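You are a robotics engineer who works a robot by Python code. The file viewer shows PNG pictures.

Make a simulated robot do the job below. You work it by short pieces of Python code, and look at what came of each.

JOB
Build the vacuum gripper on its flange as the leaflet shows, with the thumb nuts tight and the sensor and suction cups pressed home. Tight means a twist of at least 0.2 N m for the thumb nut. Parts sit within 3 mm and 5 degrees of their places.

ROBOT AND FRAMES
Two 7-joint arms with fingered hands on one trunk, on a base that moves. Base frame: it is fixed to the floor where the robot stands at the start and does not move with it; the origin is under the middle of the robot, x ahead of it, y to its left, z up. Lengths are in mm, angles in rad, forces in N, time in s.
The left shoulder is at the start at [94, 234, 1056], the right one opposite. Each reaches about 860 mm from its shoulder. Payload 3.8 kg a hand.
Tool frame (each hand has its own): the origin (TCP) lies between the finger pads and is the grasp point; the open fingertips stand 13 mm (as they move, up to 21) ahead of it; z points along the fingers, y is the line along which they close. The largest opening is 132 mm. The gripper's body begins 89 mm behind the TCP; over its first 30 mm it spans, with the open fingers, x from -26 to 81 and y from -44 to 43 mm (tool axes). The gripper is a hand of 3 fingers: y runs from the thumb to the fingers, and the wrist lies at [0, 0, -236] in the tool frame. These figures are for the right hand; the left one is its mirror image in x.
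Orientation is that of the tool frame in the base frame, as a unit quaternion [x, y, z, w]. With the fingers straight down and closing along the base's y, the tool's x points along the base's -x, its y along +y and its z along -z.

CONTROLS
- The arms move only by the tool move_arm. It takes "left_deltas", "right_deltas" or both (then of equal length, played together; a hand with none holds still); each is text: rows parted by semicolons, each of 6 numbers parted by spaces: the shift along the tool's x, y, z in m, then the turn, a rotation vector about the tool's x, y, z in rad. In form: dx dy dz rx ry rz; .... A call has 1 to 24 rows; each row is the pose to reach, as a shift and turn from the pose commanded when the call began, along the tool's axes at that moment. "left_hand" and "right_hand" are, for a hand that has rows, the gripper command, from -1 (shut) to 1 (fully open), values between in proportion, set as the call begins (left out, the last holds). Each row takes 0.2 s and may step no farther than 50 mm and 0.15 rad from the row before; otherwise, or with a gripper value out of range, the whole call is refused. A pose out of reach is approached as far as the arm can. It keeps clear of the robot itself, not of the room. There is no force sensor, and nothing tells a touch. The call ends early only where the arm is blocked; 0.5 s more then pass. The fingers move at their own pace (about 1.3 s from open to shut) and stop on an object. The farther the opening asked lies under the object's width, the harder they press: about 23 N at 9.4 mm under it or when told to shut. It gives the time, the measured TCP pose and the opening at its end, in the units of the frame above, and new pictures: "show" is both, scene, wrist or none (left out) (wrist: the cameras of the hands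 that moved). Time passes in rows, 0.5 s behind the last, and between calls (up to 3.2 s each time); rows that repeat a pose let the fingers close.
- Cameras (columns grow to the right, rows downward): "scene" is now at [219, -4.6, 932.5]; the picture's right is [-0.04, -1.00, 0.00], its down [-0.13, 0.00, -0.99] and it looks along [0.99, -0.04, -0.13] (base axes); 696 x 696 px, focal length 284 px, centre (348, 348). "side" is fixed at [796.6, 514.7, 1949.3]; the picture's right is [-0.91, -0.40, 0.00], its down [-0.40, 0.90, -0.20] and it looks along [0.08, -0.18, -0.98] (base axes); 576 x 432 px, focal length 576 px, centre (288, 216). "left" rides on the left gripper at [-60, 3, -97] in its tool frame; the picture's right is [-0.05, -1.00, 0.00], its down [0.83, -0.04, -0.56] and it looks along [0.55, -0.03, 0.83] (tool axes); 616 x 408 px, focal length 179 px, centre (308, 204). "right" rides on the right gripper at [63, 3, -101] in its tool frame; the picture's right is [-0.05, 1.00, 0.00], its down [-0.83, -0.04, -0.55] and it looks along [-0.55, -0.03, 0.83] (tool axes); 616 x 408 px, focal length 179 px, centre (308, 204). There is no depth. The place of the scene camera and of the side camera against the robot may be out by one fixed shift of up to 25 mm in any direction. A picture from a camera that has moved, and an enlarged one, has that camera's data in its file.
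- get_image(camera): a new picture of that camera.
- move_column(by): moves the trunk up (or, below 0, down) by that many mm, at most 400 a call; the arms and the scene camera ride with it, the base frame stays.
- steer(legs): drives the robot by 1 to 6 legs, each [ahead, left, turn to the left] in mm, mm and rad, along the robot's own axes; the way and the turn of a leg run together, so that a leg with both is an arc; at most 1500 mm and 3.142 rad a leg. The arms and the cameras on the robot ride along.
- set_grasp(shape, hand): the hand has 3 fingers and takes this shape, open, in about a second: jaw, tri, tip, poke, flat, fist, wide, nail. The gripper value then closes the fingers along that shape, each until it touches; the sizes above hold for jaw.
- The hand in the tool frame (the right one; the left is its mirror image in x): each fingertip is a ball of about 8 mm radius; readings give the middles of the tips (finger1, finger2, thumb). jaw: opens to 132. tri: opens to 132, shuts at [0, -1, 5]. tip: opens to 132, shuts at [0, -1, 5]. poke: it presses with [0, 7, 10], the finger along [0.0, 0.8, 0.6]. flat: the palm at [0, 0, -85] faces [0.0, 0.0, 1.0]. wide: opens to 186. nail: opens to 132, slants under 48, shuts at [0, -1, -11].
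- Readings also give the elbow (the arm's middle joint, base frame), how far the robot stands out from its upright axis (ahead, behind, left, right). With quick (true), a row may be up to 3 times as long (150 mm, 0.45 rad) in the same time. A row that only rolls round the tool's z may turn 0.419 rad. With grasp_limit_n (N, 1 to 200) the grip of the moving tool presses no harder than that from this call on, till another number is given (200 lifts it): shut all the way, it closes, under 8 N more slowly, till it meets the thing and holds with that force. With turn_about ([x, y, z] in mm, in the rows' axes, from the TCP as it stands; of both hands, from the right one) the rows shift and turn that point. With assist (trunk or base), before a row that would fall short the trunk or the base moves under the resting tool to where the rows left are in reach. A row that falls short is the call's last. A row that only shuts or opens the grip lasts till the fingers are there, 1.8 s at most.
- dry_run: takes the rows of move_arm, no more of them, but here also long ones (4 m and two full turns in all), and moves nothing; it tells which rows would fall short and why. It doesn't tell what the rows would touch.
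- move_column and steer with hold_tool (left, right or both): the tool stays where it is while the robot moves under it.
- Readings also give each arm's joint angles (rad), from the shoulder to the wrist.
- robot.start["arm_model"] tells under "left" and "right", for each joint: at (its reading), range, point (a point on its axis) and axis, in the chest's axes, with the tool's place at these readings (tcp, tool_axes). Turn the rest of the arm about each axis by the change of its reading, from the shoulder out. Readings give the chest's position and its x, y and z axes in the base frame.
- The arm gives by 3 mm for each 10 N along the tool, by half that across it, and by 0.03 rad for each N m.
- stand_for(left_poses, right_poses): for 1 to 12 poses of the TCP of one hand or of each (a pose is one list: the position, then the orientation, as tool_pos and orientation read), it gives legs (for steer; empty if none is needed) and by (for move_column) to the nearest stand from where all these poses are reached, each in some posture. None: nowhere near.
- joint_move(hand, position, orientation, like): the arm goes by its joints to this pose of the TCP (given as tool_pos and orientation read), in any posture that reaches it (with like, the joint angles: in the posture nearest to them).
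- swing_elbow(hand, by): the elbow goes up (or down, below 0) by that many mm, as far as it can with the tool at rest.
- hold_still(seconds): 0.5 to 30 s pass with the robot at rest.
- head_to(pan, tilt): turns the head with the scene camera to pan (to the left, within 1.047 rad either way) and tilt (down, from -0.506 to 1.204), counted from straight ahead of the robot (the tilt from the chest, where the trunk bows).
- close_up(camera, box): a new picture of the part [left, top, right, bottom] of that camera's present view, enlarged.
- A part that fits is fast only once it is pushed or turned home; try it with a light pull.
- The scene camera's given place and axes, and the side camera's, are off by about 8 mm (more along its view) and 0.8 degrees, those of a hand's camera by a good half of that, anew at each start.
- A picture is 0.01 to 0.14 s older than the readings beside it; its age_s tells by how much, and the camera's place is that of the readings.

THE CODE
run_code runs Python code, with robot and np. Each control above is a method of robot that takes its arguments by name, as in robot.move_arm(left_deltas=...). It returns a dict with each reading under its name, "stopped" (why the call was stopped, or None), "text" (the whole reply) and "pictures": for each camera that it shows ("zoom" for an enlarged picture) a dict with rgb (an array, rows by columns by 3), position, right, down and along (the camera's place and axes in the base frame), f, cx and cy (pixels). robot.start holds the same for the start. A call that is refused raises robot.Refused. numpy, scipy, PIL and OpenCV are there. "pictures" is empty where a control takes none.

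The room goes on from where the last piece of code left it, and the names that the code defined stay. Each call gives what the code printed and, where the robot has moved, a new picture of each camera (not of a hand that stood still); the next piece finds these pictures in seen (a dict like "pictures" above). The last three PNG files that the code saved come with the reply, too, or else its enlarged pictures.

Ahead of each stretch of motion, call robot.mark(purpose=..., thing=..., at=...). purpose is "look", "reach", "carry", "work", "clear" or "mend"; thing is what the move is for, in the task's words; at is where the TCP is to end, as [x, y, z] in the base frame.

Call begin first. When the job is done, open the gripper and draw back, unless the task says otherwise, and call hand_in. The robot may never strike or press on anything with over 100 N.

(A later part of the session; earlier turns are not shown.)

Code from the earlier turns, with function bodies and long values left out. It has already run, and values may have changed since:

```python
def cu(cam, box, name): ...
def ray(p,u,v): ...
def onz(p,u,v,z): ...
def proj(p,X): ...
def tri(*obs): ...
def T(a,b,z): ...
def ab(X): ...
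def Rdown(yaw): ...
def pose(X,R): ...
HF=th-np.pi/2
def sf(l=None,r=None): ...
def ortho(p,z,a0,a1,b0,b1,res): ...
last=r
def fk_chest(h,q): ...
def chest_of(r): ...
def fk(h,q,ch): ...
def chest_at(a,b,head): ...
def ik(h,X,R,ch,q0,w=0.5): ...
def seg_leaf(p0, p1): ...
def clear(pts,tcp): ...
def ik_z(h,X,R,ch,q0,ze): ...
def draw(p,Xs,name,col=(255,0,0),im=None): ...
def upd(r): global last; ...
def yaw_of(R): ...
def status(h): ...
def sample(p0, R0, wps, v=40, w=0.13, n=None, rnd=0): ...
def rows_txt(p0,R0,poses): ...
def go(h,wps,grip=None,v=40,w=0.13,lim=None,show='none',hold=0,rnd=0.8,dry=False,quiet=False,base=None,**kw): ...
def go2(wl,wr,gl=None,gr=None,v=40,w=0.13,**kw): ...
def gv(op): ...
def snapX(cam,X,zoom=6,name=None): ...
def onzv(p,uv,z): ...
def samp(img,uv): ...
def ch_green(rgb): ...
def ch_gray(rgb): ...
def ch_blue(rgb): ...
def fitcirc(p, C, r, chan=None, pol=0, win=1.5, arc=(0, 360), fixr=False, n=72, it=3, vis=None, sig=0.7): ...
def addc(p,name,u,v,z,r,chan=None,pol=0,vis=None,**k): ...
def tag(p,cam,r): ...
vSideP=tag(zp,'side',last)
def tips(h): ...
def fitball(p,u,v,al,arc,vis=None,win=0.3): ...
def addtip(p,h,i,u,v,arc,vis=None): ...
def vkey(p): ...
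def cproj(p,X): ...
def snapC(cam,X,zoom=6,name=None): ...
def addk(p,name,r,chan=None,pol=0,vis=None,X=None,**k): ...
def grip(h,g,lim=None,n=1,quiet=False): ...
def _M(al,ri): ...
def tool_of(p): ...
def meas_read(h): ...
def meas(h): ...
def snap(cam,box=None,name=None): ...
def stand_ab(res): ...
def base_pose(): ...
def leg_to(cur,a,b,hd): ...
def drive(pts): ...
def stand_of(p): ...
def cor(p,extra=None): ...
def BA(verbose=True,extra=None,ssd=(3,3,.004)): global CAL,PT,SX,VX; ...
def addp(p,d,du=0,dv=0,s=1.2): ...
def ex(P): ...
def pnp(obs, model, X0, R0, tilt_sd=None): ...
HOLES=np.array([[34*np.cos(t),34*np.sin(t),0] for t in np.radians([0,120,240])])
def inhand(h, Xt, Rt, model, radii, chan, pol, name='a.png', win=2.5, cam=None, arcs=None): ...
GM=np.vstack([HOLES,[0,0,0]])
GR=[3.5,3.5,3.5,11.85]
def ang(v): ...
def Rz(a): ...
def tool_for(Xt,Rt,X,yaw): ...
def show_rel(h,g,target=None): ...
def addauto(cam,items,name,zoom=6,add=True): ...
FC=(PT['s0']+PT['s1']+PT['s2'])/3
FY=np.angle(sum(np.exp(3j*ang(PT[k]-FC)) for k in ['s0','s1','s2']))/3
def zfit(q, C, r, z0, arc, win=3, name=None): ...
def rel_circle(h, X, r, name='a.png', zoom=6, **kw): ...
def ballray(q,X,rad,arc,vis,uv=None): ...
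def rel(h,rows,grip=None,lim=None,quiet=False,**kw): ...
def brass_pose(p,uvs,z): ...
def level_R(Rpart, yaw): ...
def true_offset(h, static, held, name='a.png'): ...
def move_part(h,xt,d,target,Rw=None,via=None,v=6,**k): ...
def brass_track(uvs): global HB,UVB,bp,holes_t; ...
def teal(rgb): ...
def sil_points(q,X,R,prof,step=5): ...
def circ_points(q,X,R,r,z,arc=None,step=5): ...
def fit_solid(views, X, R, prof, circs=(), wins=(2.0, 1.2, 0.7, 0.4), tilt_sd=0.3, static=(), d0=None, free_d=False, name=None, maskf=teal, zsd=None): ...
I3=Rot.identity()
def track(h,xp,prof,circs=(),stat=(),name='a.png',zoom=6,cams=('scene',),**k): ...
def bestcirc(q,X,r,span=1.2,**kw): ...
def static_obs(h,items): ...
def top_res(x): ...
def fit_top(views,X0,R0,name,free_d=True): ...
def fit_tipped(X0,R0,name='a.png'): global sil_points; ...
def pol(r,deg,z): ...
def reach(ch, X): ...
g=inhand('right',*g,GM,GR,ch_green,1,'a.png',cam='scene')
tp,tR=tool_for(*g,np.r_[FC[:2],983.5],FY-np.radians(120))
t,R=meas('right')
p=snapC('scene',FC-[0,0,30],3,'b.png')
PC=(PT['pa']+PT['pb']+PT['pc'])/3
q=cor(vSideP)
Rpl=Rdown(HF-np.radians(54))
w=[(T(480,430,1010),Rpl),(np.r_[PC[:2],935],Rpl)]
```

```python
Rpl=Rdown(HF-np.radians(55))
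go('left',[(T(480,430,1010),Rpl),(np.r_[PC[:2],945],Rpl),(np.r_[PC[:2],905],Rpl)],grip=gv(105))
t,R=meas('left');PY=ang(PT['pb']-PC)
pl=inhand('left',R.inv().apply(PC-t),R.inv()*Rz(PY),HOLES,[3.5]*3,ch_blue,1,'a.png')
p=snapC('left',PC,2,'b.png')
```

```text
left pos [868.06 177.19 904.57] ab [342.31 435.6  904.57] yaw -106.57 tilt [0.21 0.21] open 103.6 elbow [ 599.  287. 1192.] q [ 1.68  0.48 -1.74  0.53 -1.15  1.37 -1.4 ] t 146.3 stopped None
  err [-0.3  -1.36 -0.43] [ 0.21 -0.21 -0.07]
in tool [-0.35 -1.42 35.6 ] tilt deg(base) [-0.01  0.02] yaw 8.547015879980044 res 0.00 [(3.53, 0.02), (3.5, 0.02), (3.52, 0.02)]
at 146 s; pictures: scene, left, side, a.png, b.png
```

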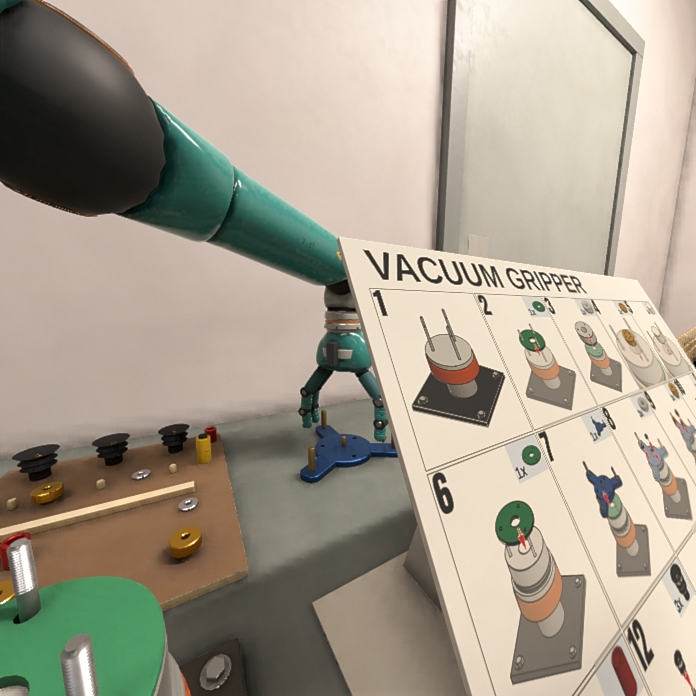

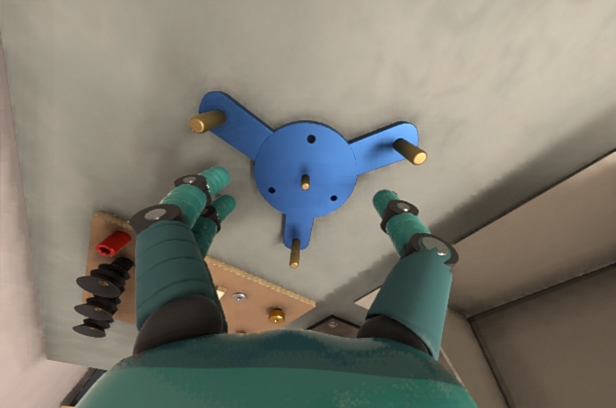

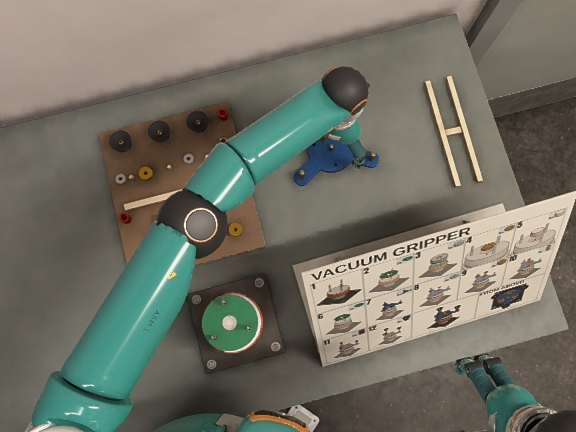

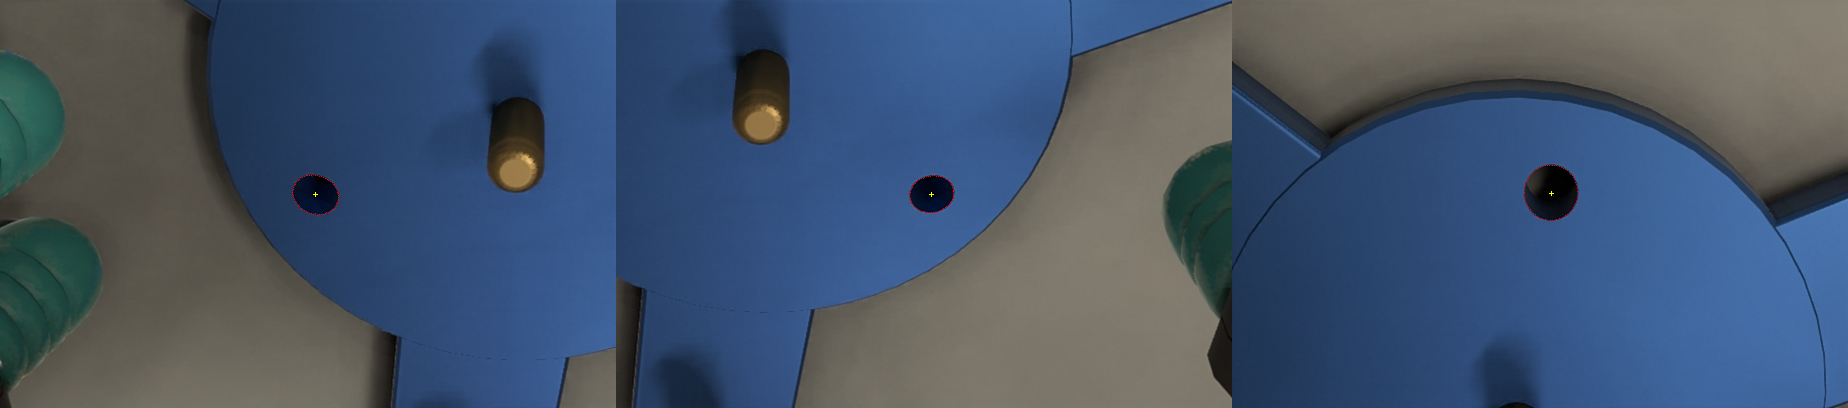

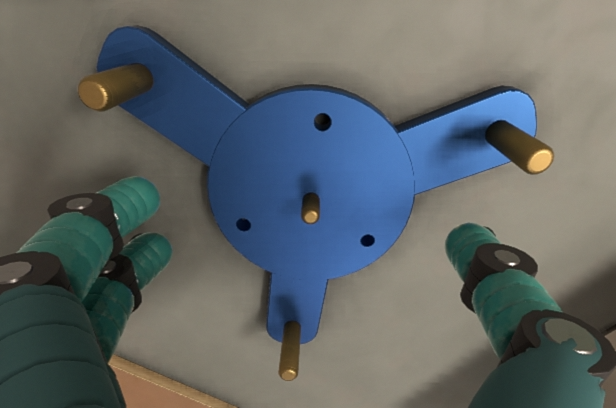

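```python
rel('left',[[-0.1,0,9],[-0.3,0,18],[-0.35,0,22]],quiet=True)
t,R=meas('left')
pl=inhand('left',pl[0]-[-0.35,0,22],pl[1],HOLES,[3.5]*3,ch_blue,1,'a.png')
dz=pl[0][2]-3.2
rel('left',[[pl[0][0],pl[0][1]+1.5,dz*0.6],[pl[0][0],pl[0][1]+1.5,dz]])
pl=inhand('left',np.array([0,-1.5,3.3]),pl[1],HOLES,[3.5]*3,ch_blue,1,'a.png')
p=snap('left',[190,110,420,262],'b.png')
```

```text
in tool [-0.91 -0.59 13.76] tilt deg(base) [0.02 0.04] yaw 8.637265171136628 res 0.00 [(3.54, 0.02), (3.52, 0.02), (3.52, 0.01)]
left pos [870.63 177.49 872.26] ab [344.51 436.97 872.26] yaw -106.47 tilt [0.31 0.08] open 103.6 elbow [ 592.  280. 1172.] q [ 1.63  0.44 -1.74  0.47 -1.16  1.33 -1.42] t 148.0 stopped None
  tips [[-12.3, 61.6, 5.3], [12.3, 61.3, 5.0], [0.4, -61.4, 4.3]]
in tool [-0.32 -1.26  3.53] tilt deg(base) [-0.06  0.05] yaw 8.643861594226532 res 0.00 [(3.55, 0.02), (3.52, 0.02), (3.53, 0.02)]
at 148 s; pictures: scene, left, side, a.png, b.png
```

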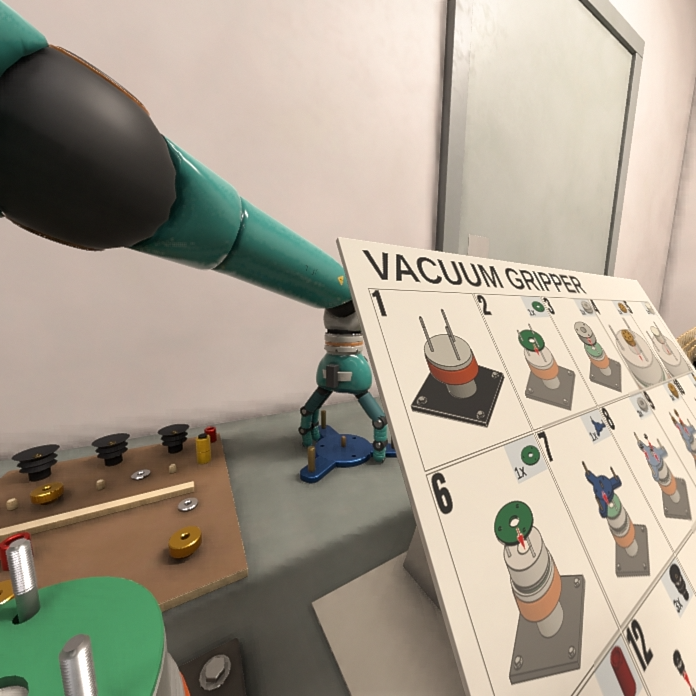

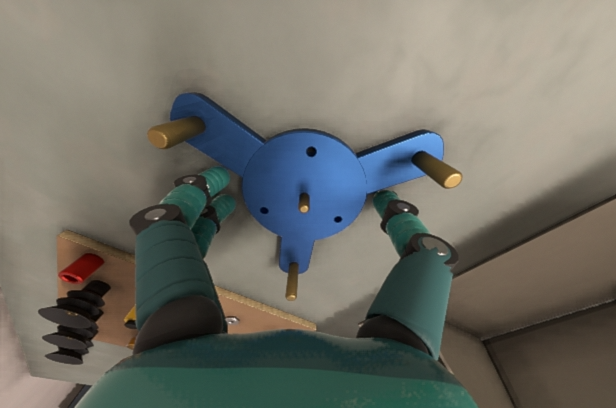

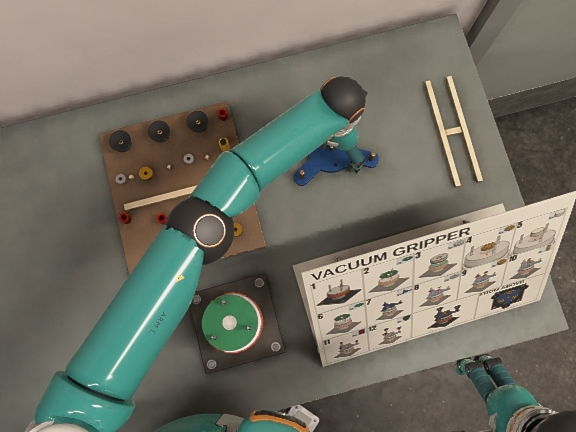

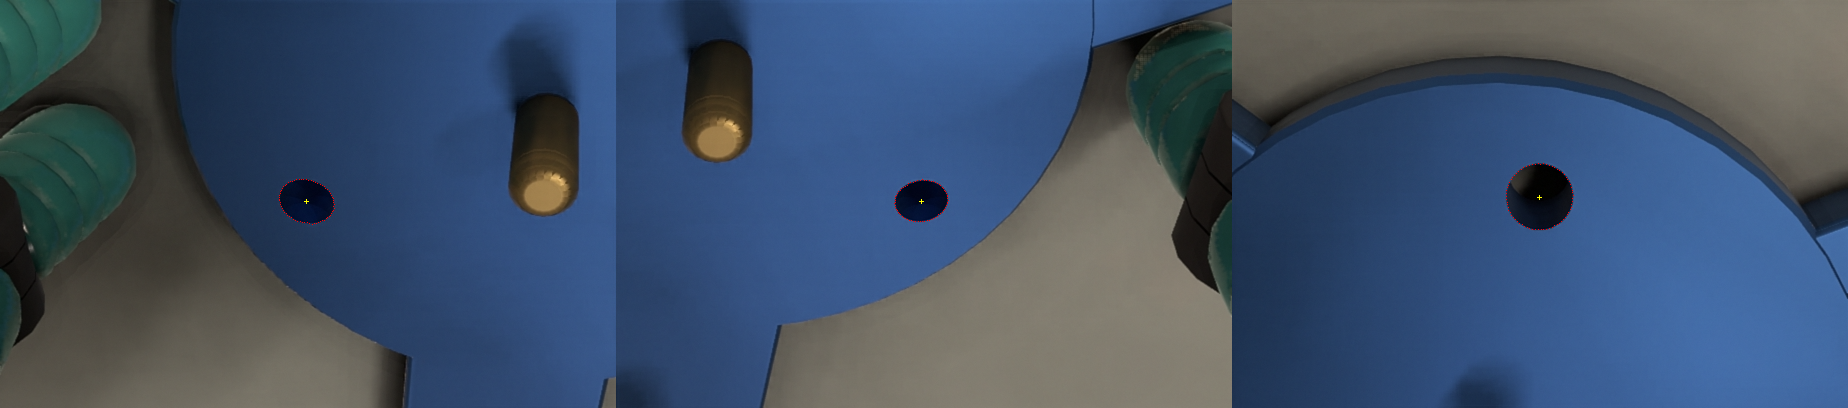

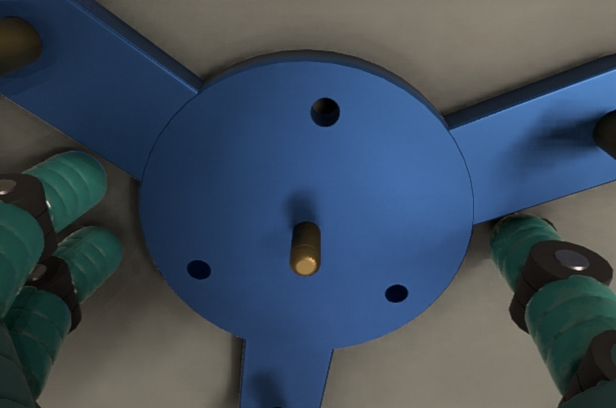

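```python
grip('left',-1,18)
pl=inhand('left',pl[0],pl[1],HOLES,[3.5]*3,ch_blue,1,'a.png')
robot.mark(purpose="carry",thing="blue plate",at=[FC[0],FC[1],987])
rel('left',[[0,0,-5],[0,0,-13],[0,0,-22]])
pl=inhand('left',pl[0],pl[1],HOLES,[3.5]*3,ch_blue,1,'a.png')
p=snap('left',[190,110,420,262],'b.png')
```

```text
left pos [870.6  179.4  873.25] ab [345.67 435.45 873.25] yaw -106.54 tilt [0.43 0.03] open 94.7 elbow [ 592.  280. 1172.] q [ 1.63  0.44 -1.74  0.48 -1.16  1.33 -1.42] t 148.7 stopped None
  tips [[-11.7, 51.8, 4.9], [11.7, 56.4, 5.3], [0.0, -56.2, 3.7]]
in tool [-0.67 -1.73  3.39] tilt deg(base) [-0.14  0.09] yaw 8.565755459506997 res 0.00 [(3.55, 0.02), (3.52, 0.02), (3.53, 0.01)]
left pos [869.02 177.19 892.79] ab [343.07 436.19 892.79] yaw -106.49 tilt [0.18 0.14] open 73.4 elbow [ 595.  286. 1183.] q [ 1.66  0.46 -1.73  0.5  -1.16  1.36 -1.41] t 149.8 stopped None
  tips [[-12.2, 43.7, 5.5], [11.8, 41.2, 4.9], [0.1, -47.4, 3.9]]
in tool [ 4.13 -2.28 13.54] tilt deg(base) [ -1.5  -17.69] yaw 8.886149202838531 res 0.12 [(3.56, 0.2), (3.2, 0.19), (3.5, 0.15)]
at 152 s; pictures: scene, left, side, a.png, b.png
```

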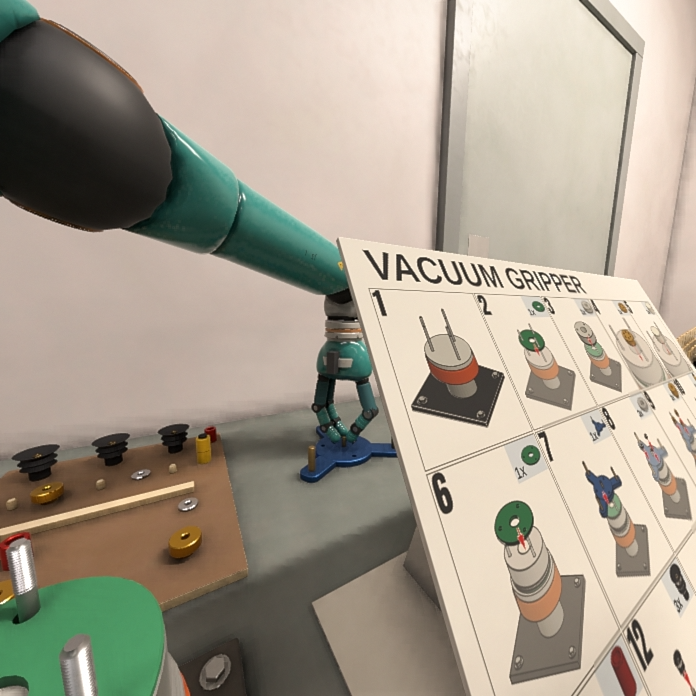

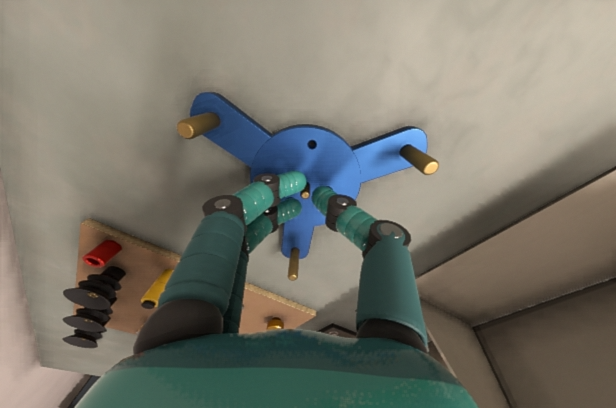

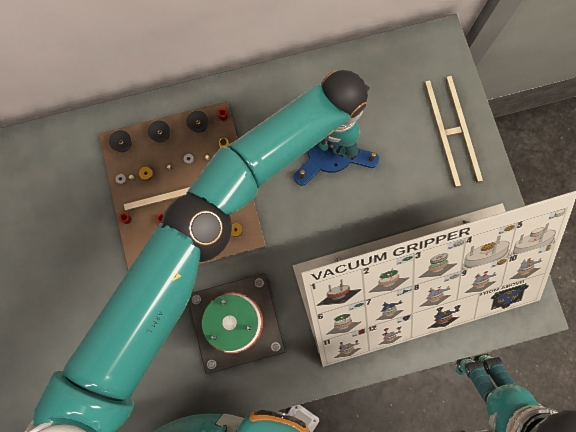

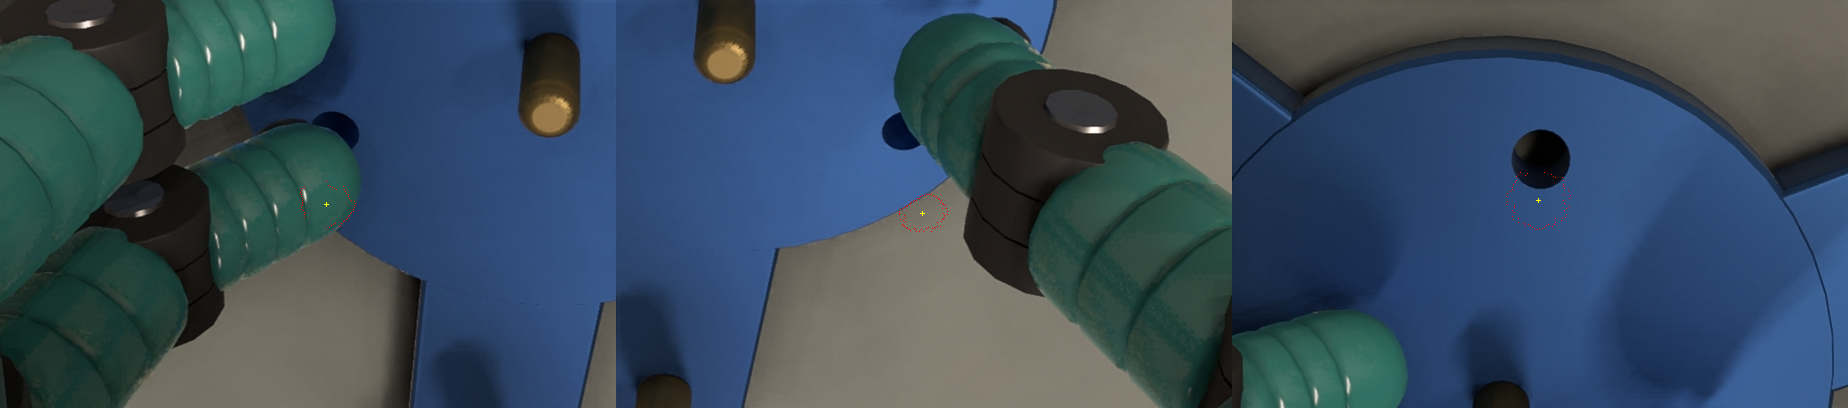

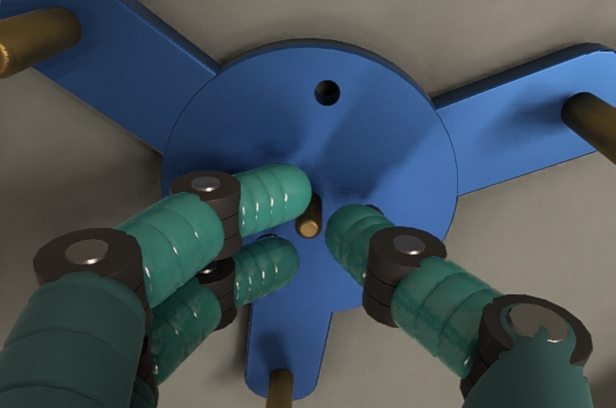

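```python
robot.mark(purpose="mend",thing="blue plate",at=[PC[0],PC[1],873])
grip('left',gv(105),25)
pl=inhand('left',np.array([-0.3,-1.5,24]),meas('left')[1].inv()*Rz(PY),HOLES,[3.5]*3,ch_blue,1,'a.png',win=3)
```

```text
left pos [869.05 177.21 892.5 ] ab [343.09 436.2  892.5 ] yaw -106.49 tilt [0.19 0.15] open 103.9 elbow [ 595.  286. 1183.] q [ 1.66  0.46 -1.73  0.5  -1.16  1.36 -1.41] t 153.7 stopped None
  tips [[-11.7, 60.1, 5.2], [11.4, 60.1, 4.5], [-0.3, -62.5, 4.3]]
in tool [ 0.32 -1.75 22.75] tilt deg(base) [0.06 0.03] yaw 8.189041231533395 res 0.00 [(3.54, 0.02), (3.52, 0.02), (3.52, 0.02)]
at 154 s; pictures: scene, left, side, a.png
```

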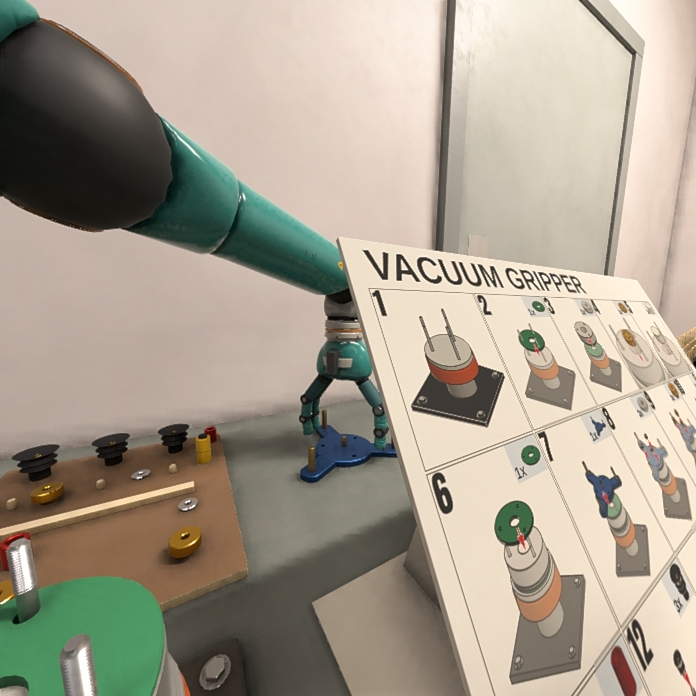

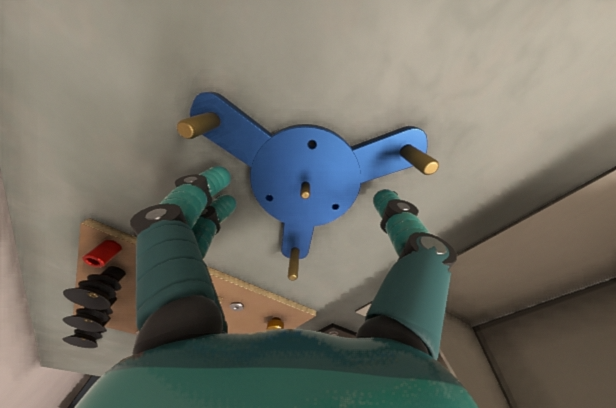

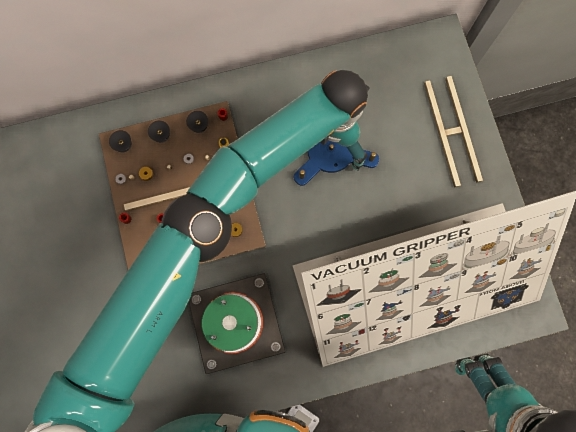

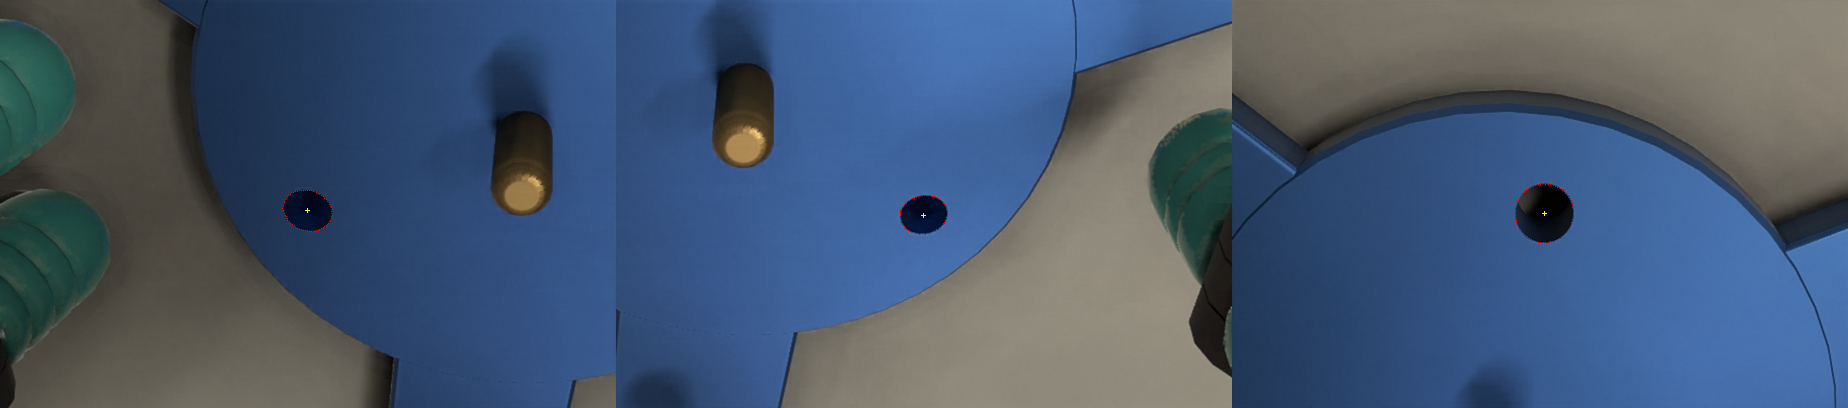

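```python
rel('left',[[0.2,-0.1,9],[0.3,-0.2,16],[0.3,-0.2,19.3]],quiet=True)
pl=inhand('left',np.array([0,-1.5,3.5]),pl[1],HOLES,[3.5]*3,ch_blue,1,'a.png')
rel('left',[[0,0,0]]*6,grip=-1,lim=18)
pl=inhand('left',pl[0],pl[1],HOLES,[3.5]*3,ch_blue,1,'a.png')
p=snap('left',[190,110,420,262],'b.png')
```

```text
in tool [ 0.16 -2.    4.48] tilt deg(base) [-0.03  0.15] yaw 8.084786251311746 res 0.00 [(3.55, 0.02), (3.51, 0.02), (3.53, 0.02)]
left pos [870.5  177.33 875.09] ab [344.31 437.01 875.09] yaw -106.47 tilt [0.17 0.04] open 81.5 elbow [ 591.  279. 1171.] q [ 1.63  0.43 -1.73  0.45 -1.16  1.34 -1.43] t 156.5 stopped None
  tips [[-11.3, 49.5, 5.2], [11.9, 48.2, 5.4], [0.4, -53.6, 4.2]]
in tool [-1.28 -1.93  4.99] tilt deg(base) [-0.05  0.14] yaw 7.655400025229178 res 0.00 [(3.54, 0.02), (3.51, 0.02), (3.53, 0.02)]
at 157 s; pictures: scene, left, side, a.png, b.png
```

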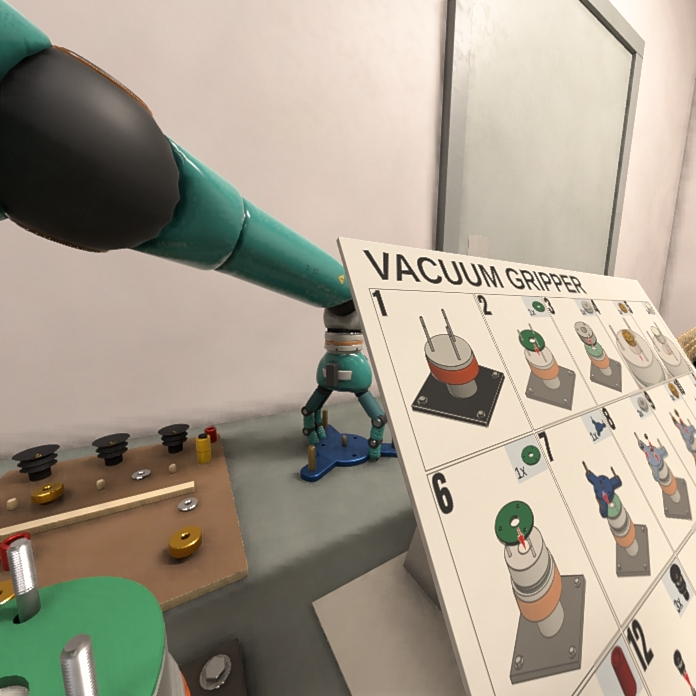

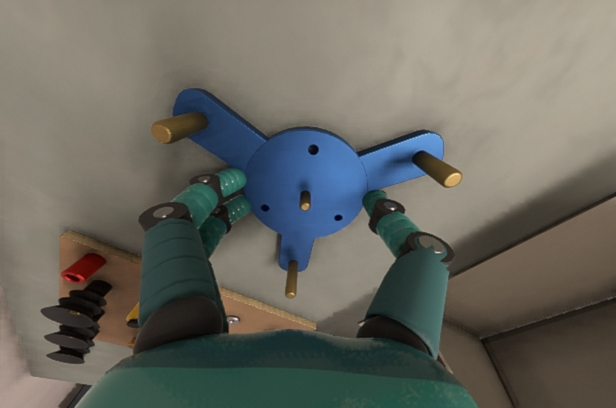

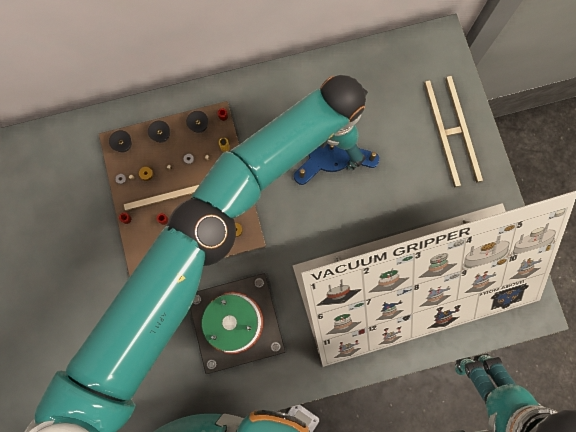

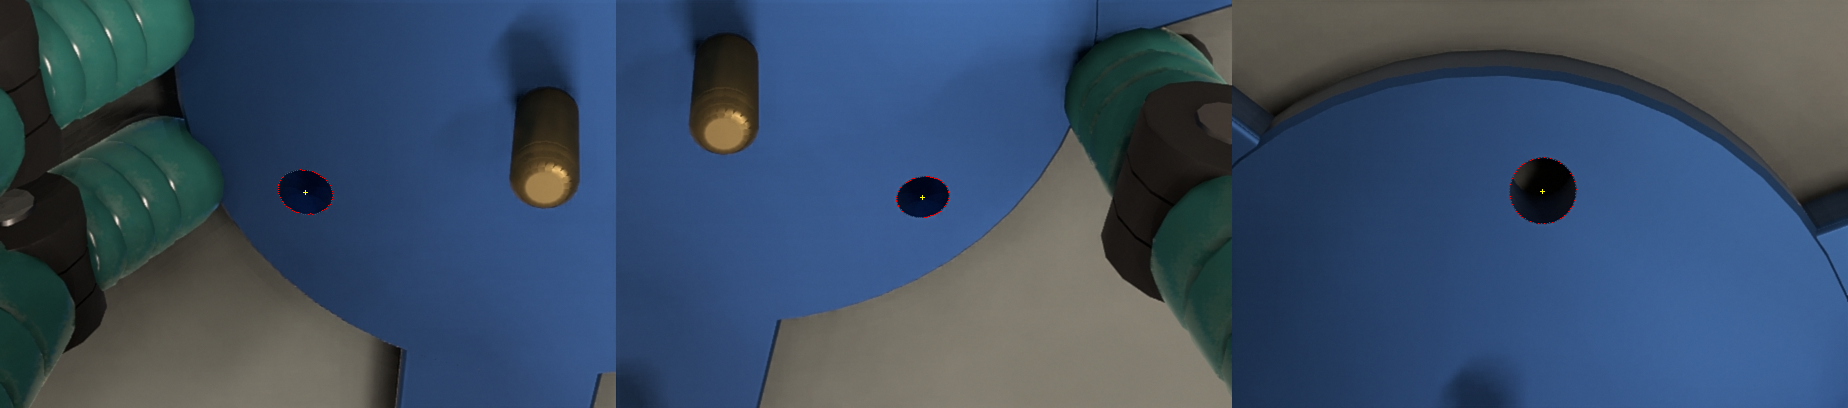

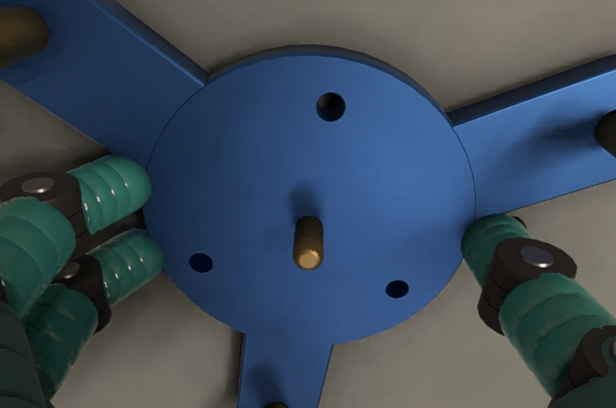

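```python
status('left')
print(pl)
```

```text
left pos [870.5  177.33 875.09] ab [344.31 437.01 875.09] yaw -106.47 tilt [0.17 0.04] open 81.5 elbow [ 591.  279. 1171.] q [ 1.63  0.43 -1.73  0.45 -1.16  1.34 -1.43] t 156.5 stopped None
(array([-1.28, -1.93,  4.99]), Rotation.from_matrix(array([[ 0.41,  0.91,  0.  ],
                            [ 0.91, -0.41,  0.  ],
                            [ 0.  ,  0.  , -1.  ]])))
at 157 s; pictures: none, as the robot has not moved
```

```python
t,R=meas('left')
snap('left',name='a.png')
snapC('scene',t,4,'b.png')
snapC('side',t,4,'c.png')
print(last['text'])
```

```text
clock: 156.5
left_tool_pos: [869.7, 177.3, 875.8]
left_orientation: [0.802, 0.598, 0.003, 0.0]
left_opening: 81.5
left_shape: jaw
left_fingertips: [[-11.3, 49.5, 5.2], [11.9, 48.2, 5.4], [0.4, -53.6, 4.2]]
left_joint angles: [1.627, 0.429, -1.731, 0.45, -1.164, 1.339, -1.433]
left_elbow: [965.3, 454.0, 1171.4]
right_tool_pos: [540.4, 523.6, 1190.6]
right_orientation: [0.952, 0.306, 0.004, 0.0]
right_opening: 98.8
right_shape: jaw
right_fingertips: [[11.9, 58.4, 5.2], [-12.4, 58.0, 5.1], [0.3, -58.6, 3.8]]
right_joint angles: [2.11, 1.319, -1.299, 2.011, 2.192, -1.735, 0.468]
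right_elbow: [293.7, 676.8, 1359.7]
left joints allow a turn about the tool's z of: [1.571, -4.538]
trunk travel left (down, up): [-478.0, 3.0]
robot x, y, heading: [766.4, 832.4, -1.696]
stands out: [725.0, 280.0, 319.0, 516.0]
chest position: [765.8, 846.1, 1181.0]
chest axes: [[-0.1215, -0.9834, -0.135], [0.9925, -0.1226, -0.0001], [-0.0165, -0.134, 0.9908]]
head pan, tilt: [0.298, 0.131]
at 157 s; pictures: a.png, b.png, c.png
```

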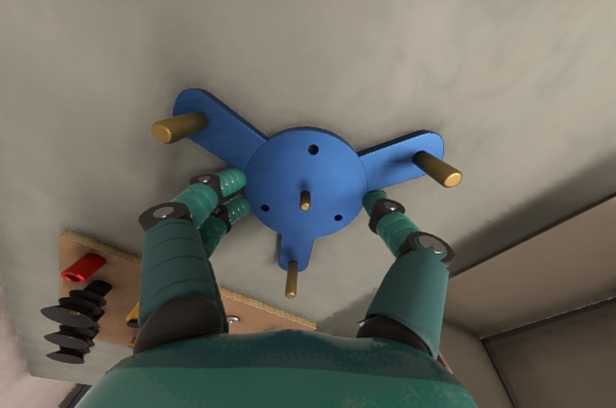

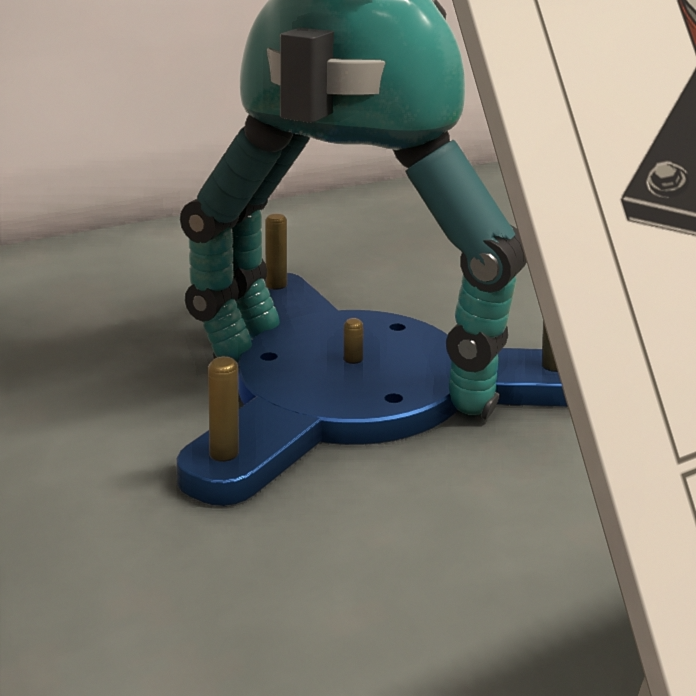

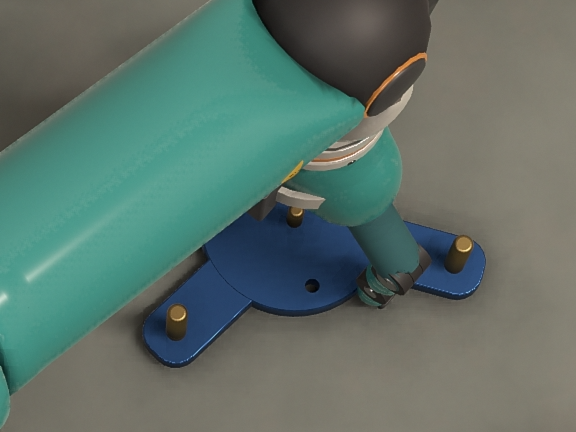

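```python
t,R=meas('left')
robot.mark(purpose='carry',thing='blue plate',at=[float(x) for x in t+[0,0,40]])
rel('left',[[0,0,-z] for z in (3,8,16,27,40)])
g=inhand('left',*pl,HOLES,[3.5]*3,ch_blue,1)
snapC('scene',meas('left')[0],4,'b.png')
```

```text
left pos [869.43 177.03 914.85] ab [343.28 436.58 914.85] yaw -106.58 tilt [0.12 0.12] open 80.1 elbow [ 601.  290. 1196.] q [ 1.7   0.5  -1.72  0.56 -1.16  1.38 -1.38] t 157.9 stopped None
  tips [[-11.7, 48.4, 4.8], [12.0, 46.6, 5.0], [-0.3, -54.2, 3.7]]
in tool [-1.31 -2.47  5.78] tilt deg(base) [-1.1   0.17] yaw 7.475753551341142 res 0.00 [(3.55, 0.03), (3.49, 0.03), (3.54, 0.01)]
at 158 s; pictures: scene, left, side, a.png, b.png
```

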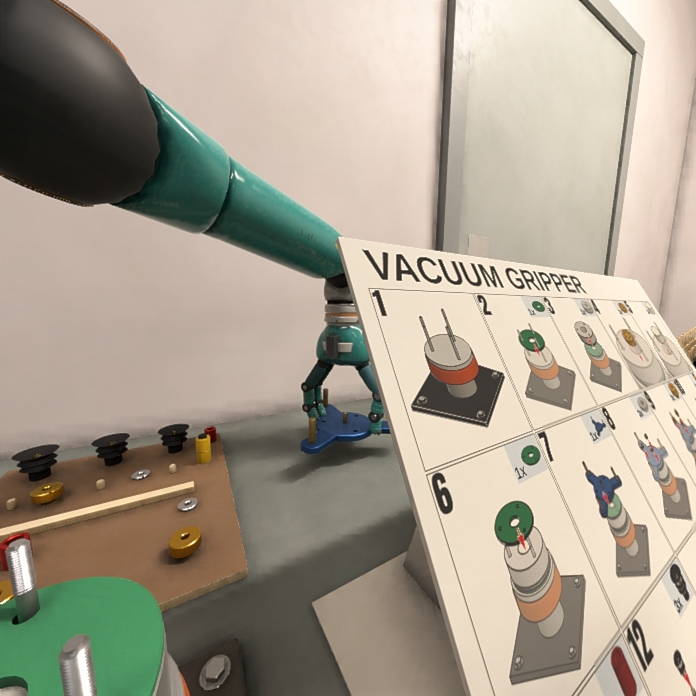

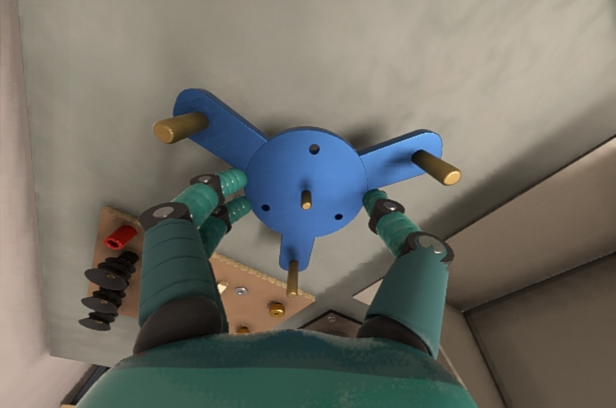

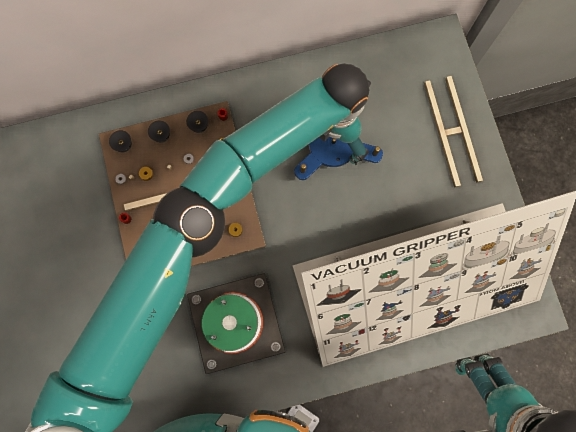

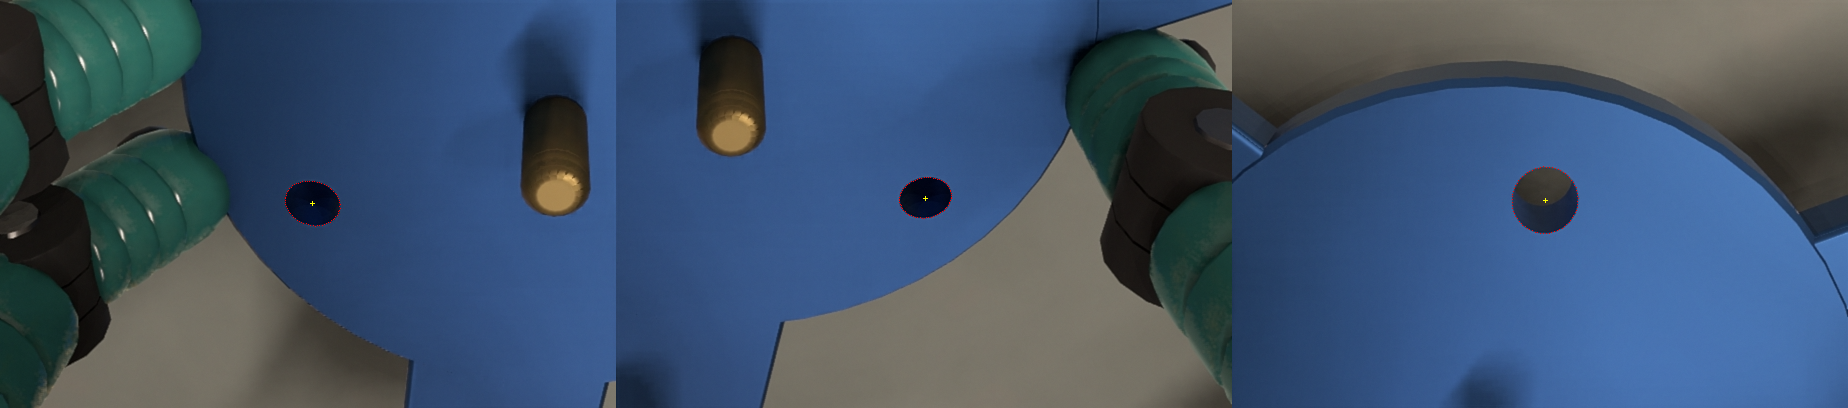

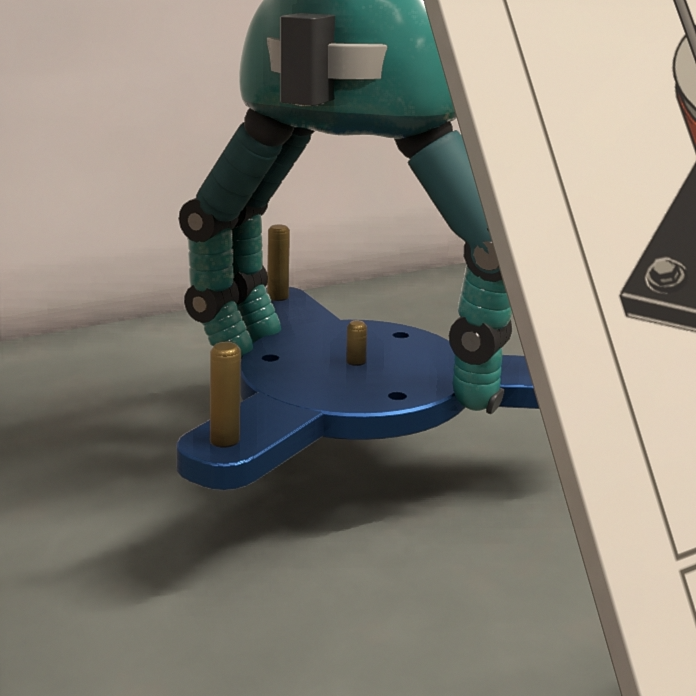

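```python
def edge(g):
    n=g[1].apply([0,0,1]);
    for nm,p in zip('f1 f2 th'.split(),last['left_fingertips']):
        p=np.array(p);print(nm,'above top %.2f'%((p-g[0])@n),'radial %.2f'%np.linalg.norm((p-g[0])-n*((p-g[0])@n)))
edge(g)
upd(robot.hold_still(seconds=1.0));status('left');print(last['left_fingertips'])
g2=inhand('left',*g,HOLES,[3.5]*3,ch_blue,1);edge(g2)
```

```text
f1 above top 0.07 radial 51.93
f2 above top -0.10 radial 50.85
th above top 3.00 radial 51.69
left pos [869.5  177.   914.59] ab [343.32 436.65 914.59] yaw -106.58 tilt [0.11 0.15] open 80.1 elbow [ 599.  288. 1199.] q [ 1.7   0.5  -1.72  0.56 -1.16  1.38 -1.38] t 158.9 stopped None
[[-11.7, 48.4, 4.8], [12.0, 46.6, 5.0], [-0.3, -54.2, 3.7]]
in tool [-1.33 -2.47  5.75] tilt deg(base) [-1.06  0.25] yaw 7.478204667364075 res 0.00 [(3.55, 0.02), (3.5, 0.03), (3.55, 0.02)]
f1 above top 0.02 radial 51.93
f2 above top -0.10 radial 50.86
th above top 2.98 radial 51.69
at 159 s; pictures: scene, side, a.png
```

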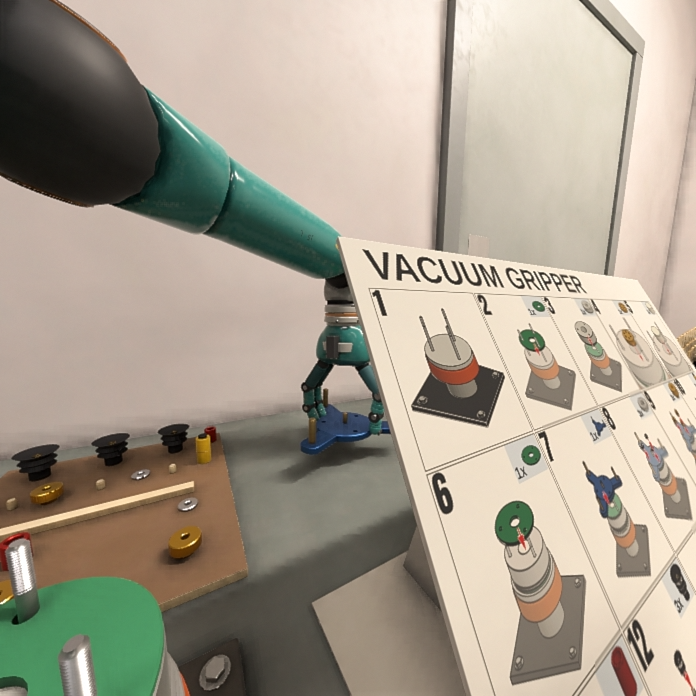

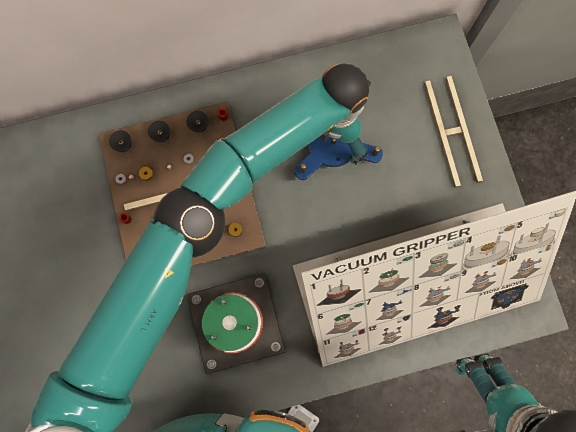

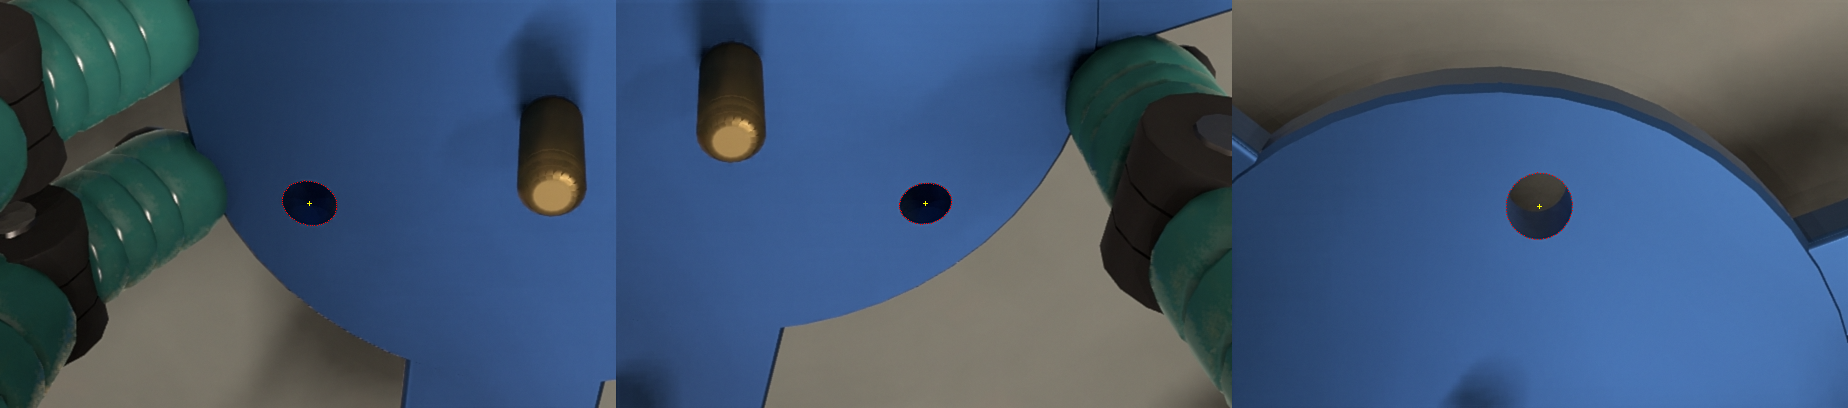

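```python
pl=g2
tH,RH=tool_for(*pl,T(*ab(FC)[:2],1023.2),FY+2*np.pi/3);print(ab(tH),np.degrees(yaw_of(RH)))
robot.mark(purpose='carry',thing='blue plate',at=[float(x) for x in tH])
t,R=meas('left')
go('left',[(T(360,432,975),Rdown(np.radians(-100))),(T(470,400,1050),Rdown(np.radians(-70)))],v=26,w=0.08)
print(last['left_fingertips'])
g=inhand('left',*pl,HOLES,[3.5]*3,ch_blue,1);edge(g)
```

```text
[ 604.22  157.82 1028.91] -45.429451174905076
left pos [ 944.77  285.5  1050.15] ab [ 469.77  398.58 1050.15] yaw -69.60 tilt [-0.34  0.11] open 0.0 elbow [ 761.  338. 1334.] q [ 2.05  1.1  -1.87  1.48 -1.09  1.36 -0.44] t 161.4 stopped None
  err [-1.06  0.96  0.15] [0.11 0.34 0.4 ]
[[-11.9, 5.7, 5.4], [11.6, 4.3, 6.1], [0.3, -5.8, 4.1]]
in tool [-3.29 -2.39 -1.27] tilt deg(base) [-5.03  4.48] yaw 44.27239430502702 res 0.00 [(3.14, 0.17), (3.25, 0.19), (3.47, 0.25)]
f1 above top -8.03 radial 10.94
f2 above top -6.11 radial 16.83
th above top -4.74 radial 5.56
at 161 s; pictures: scene, left, side, a.png
```

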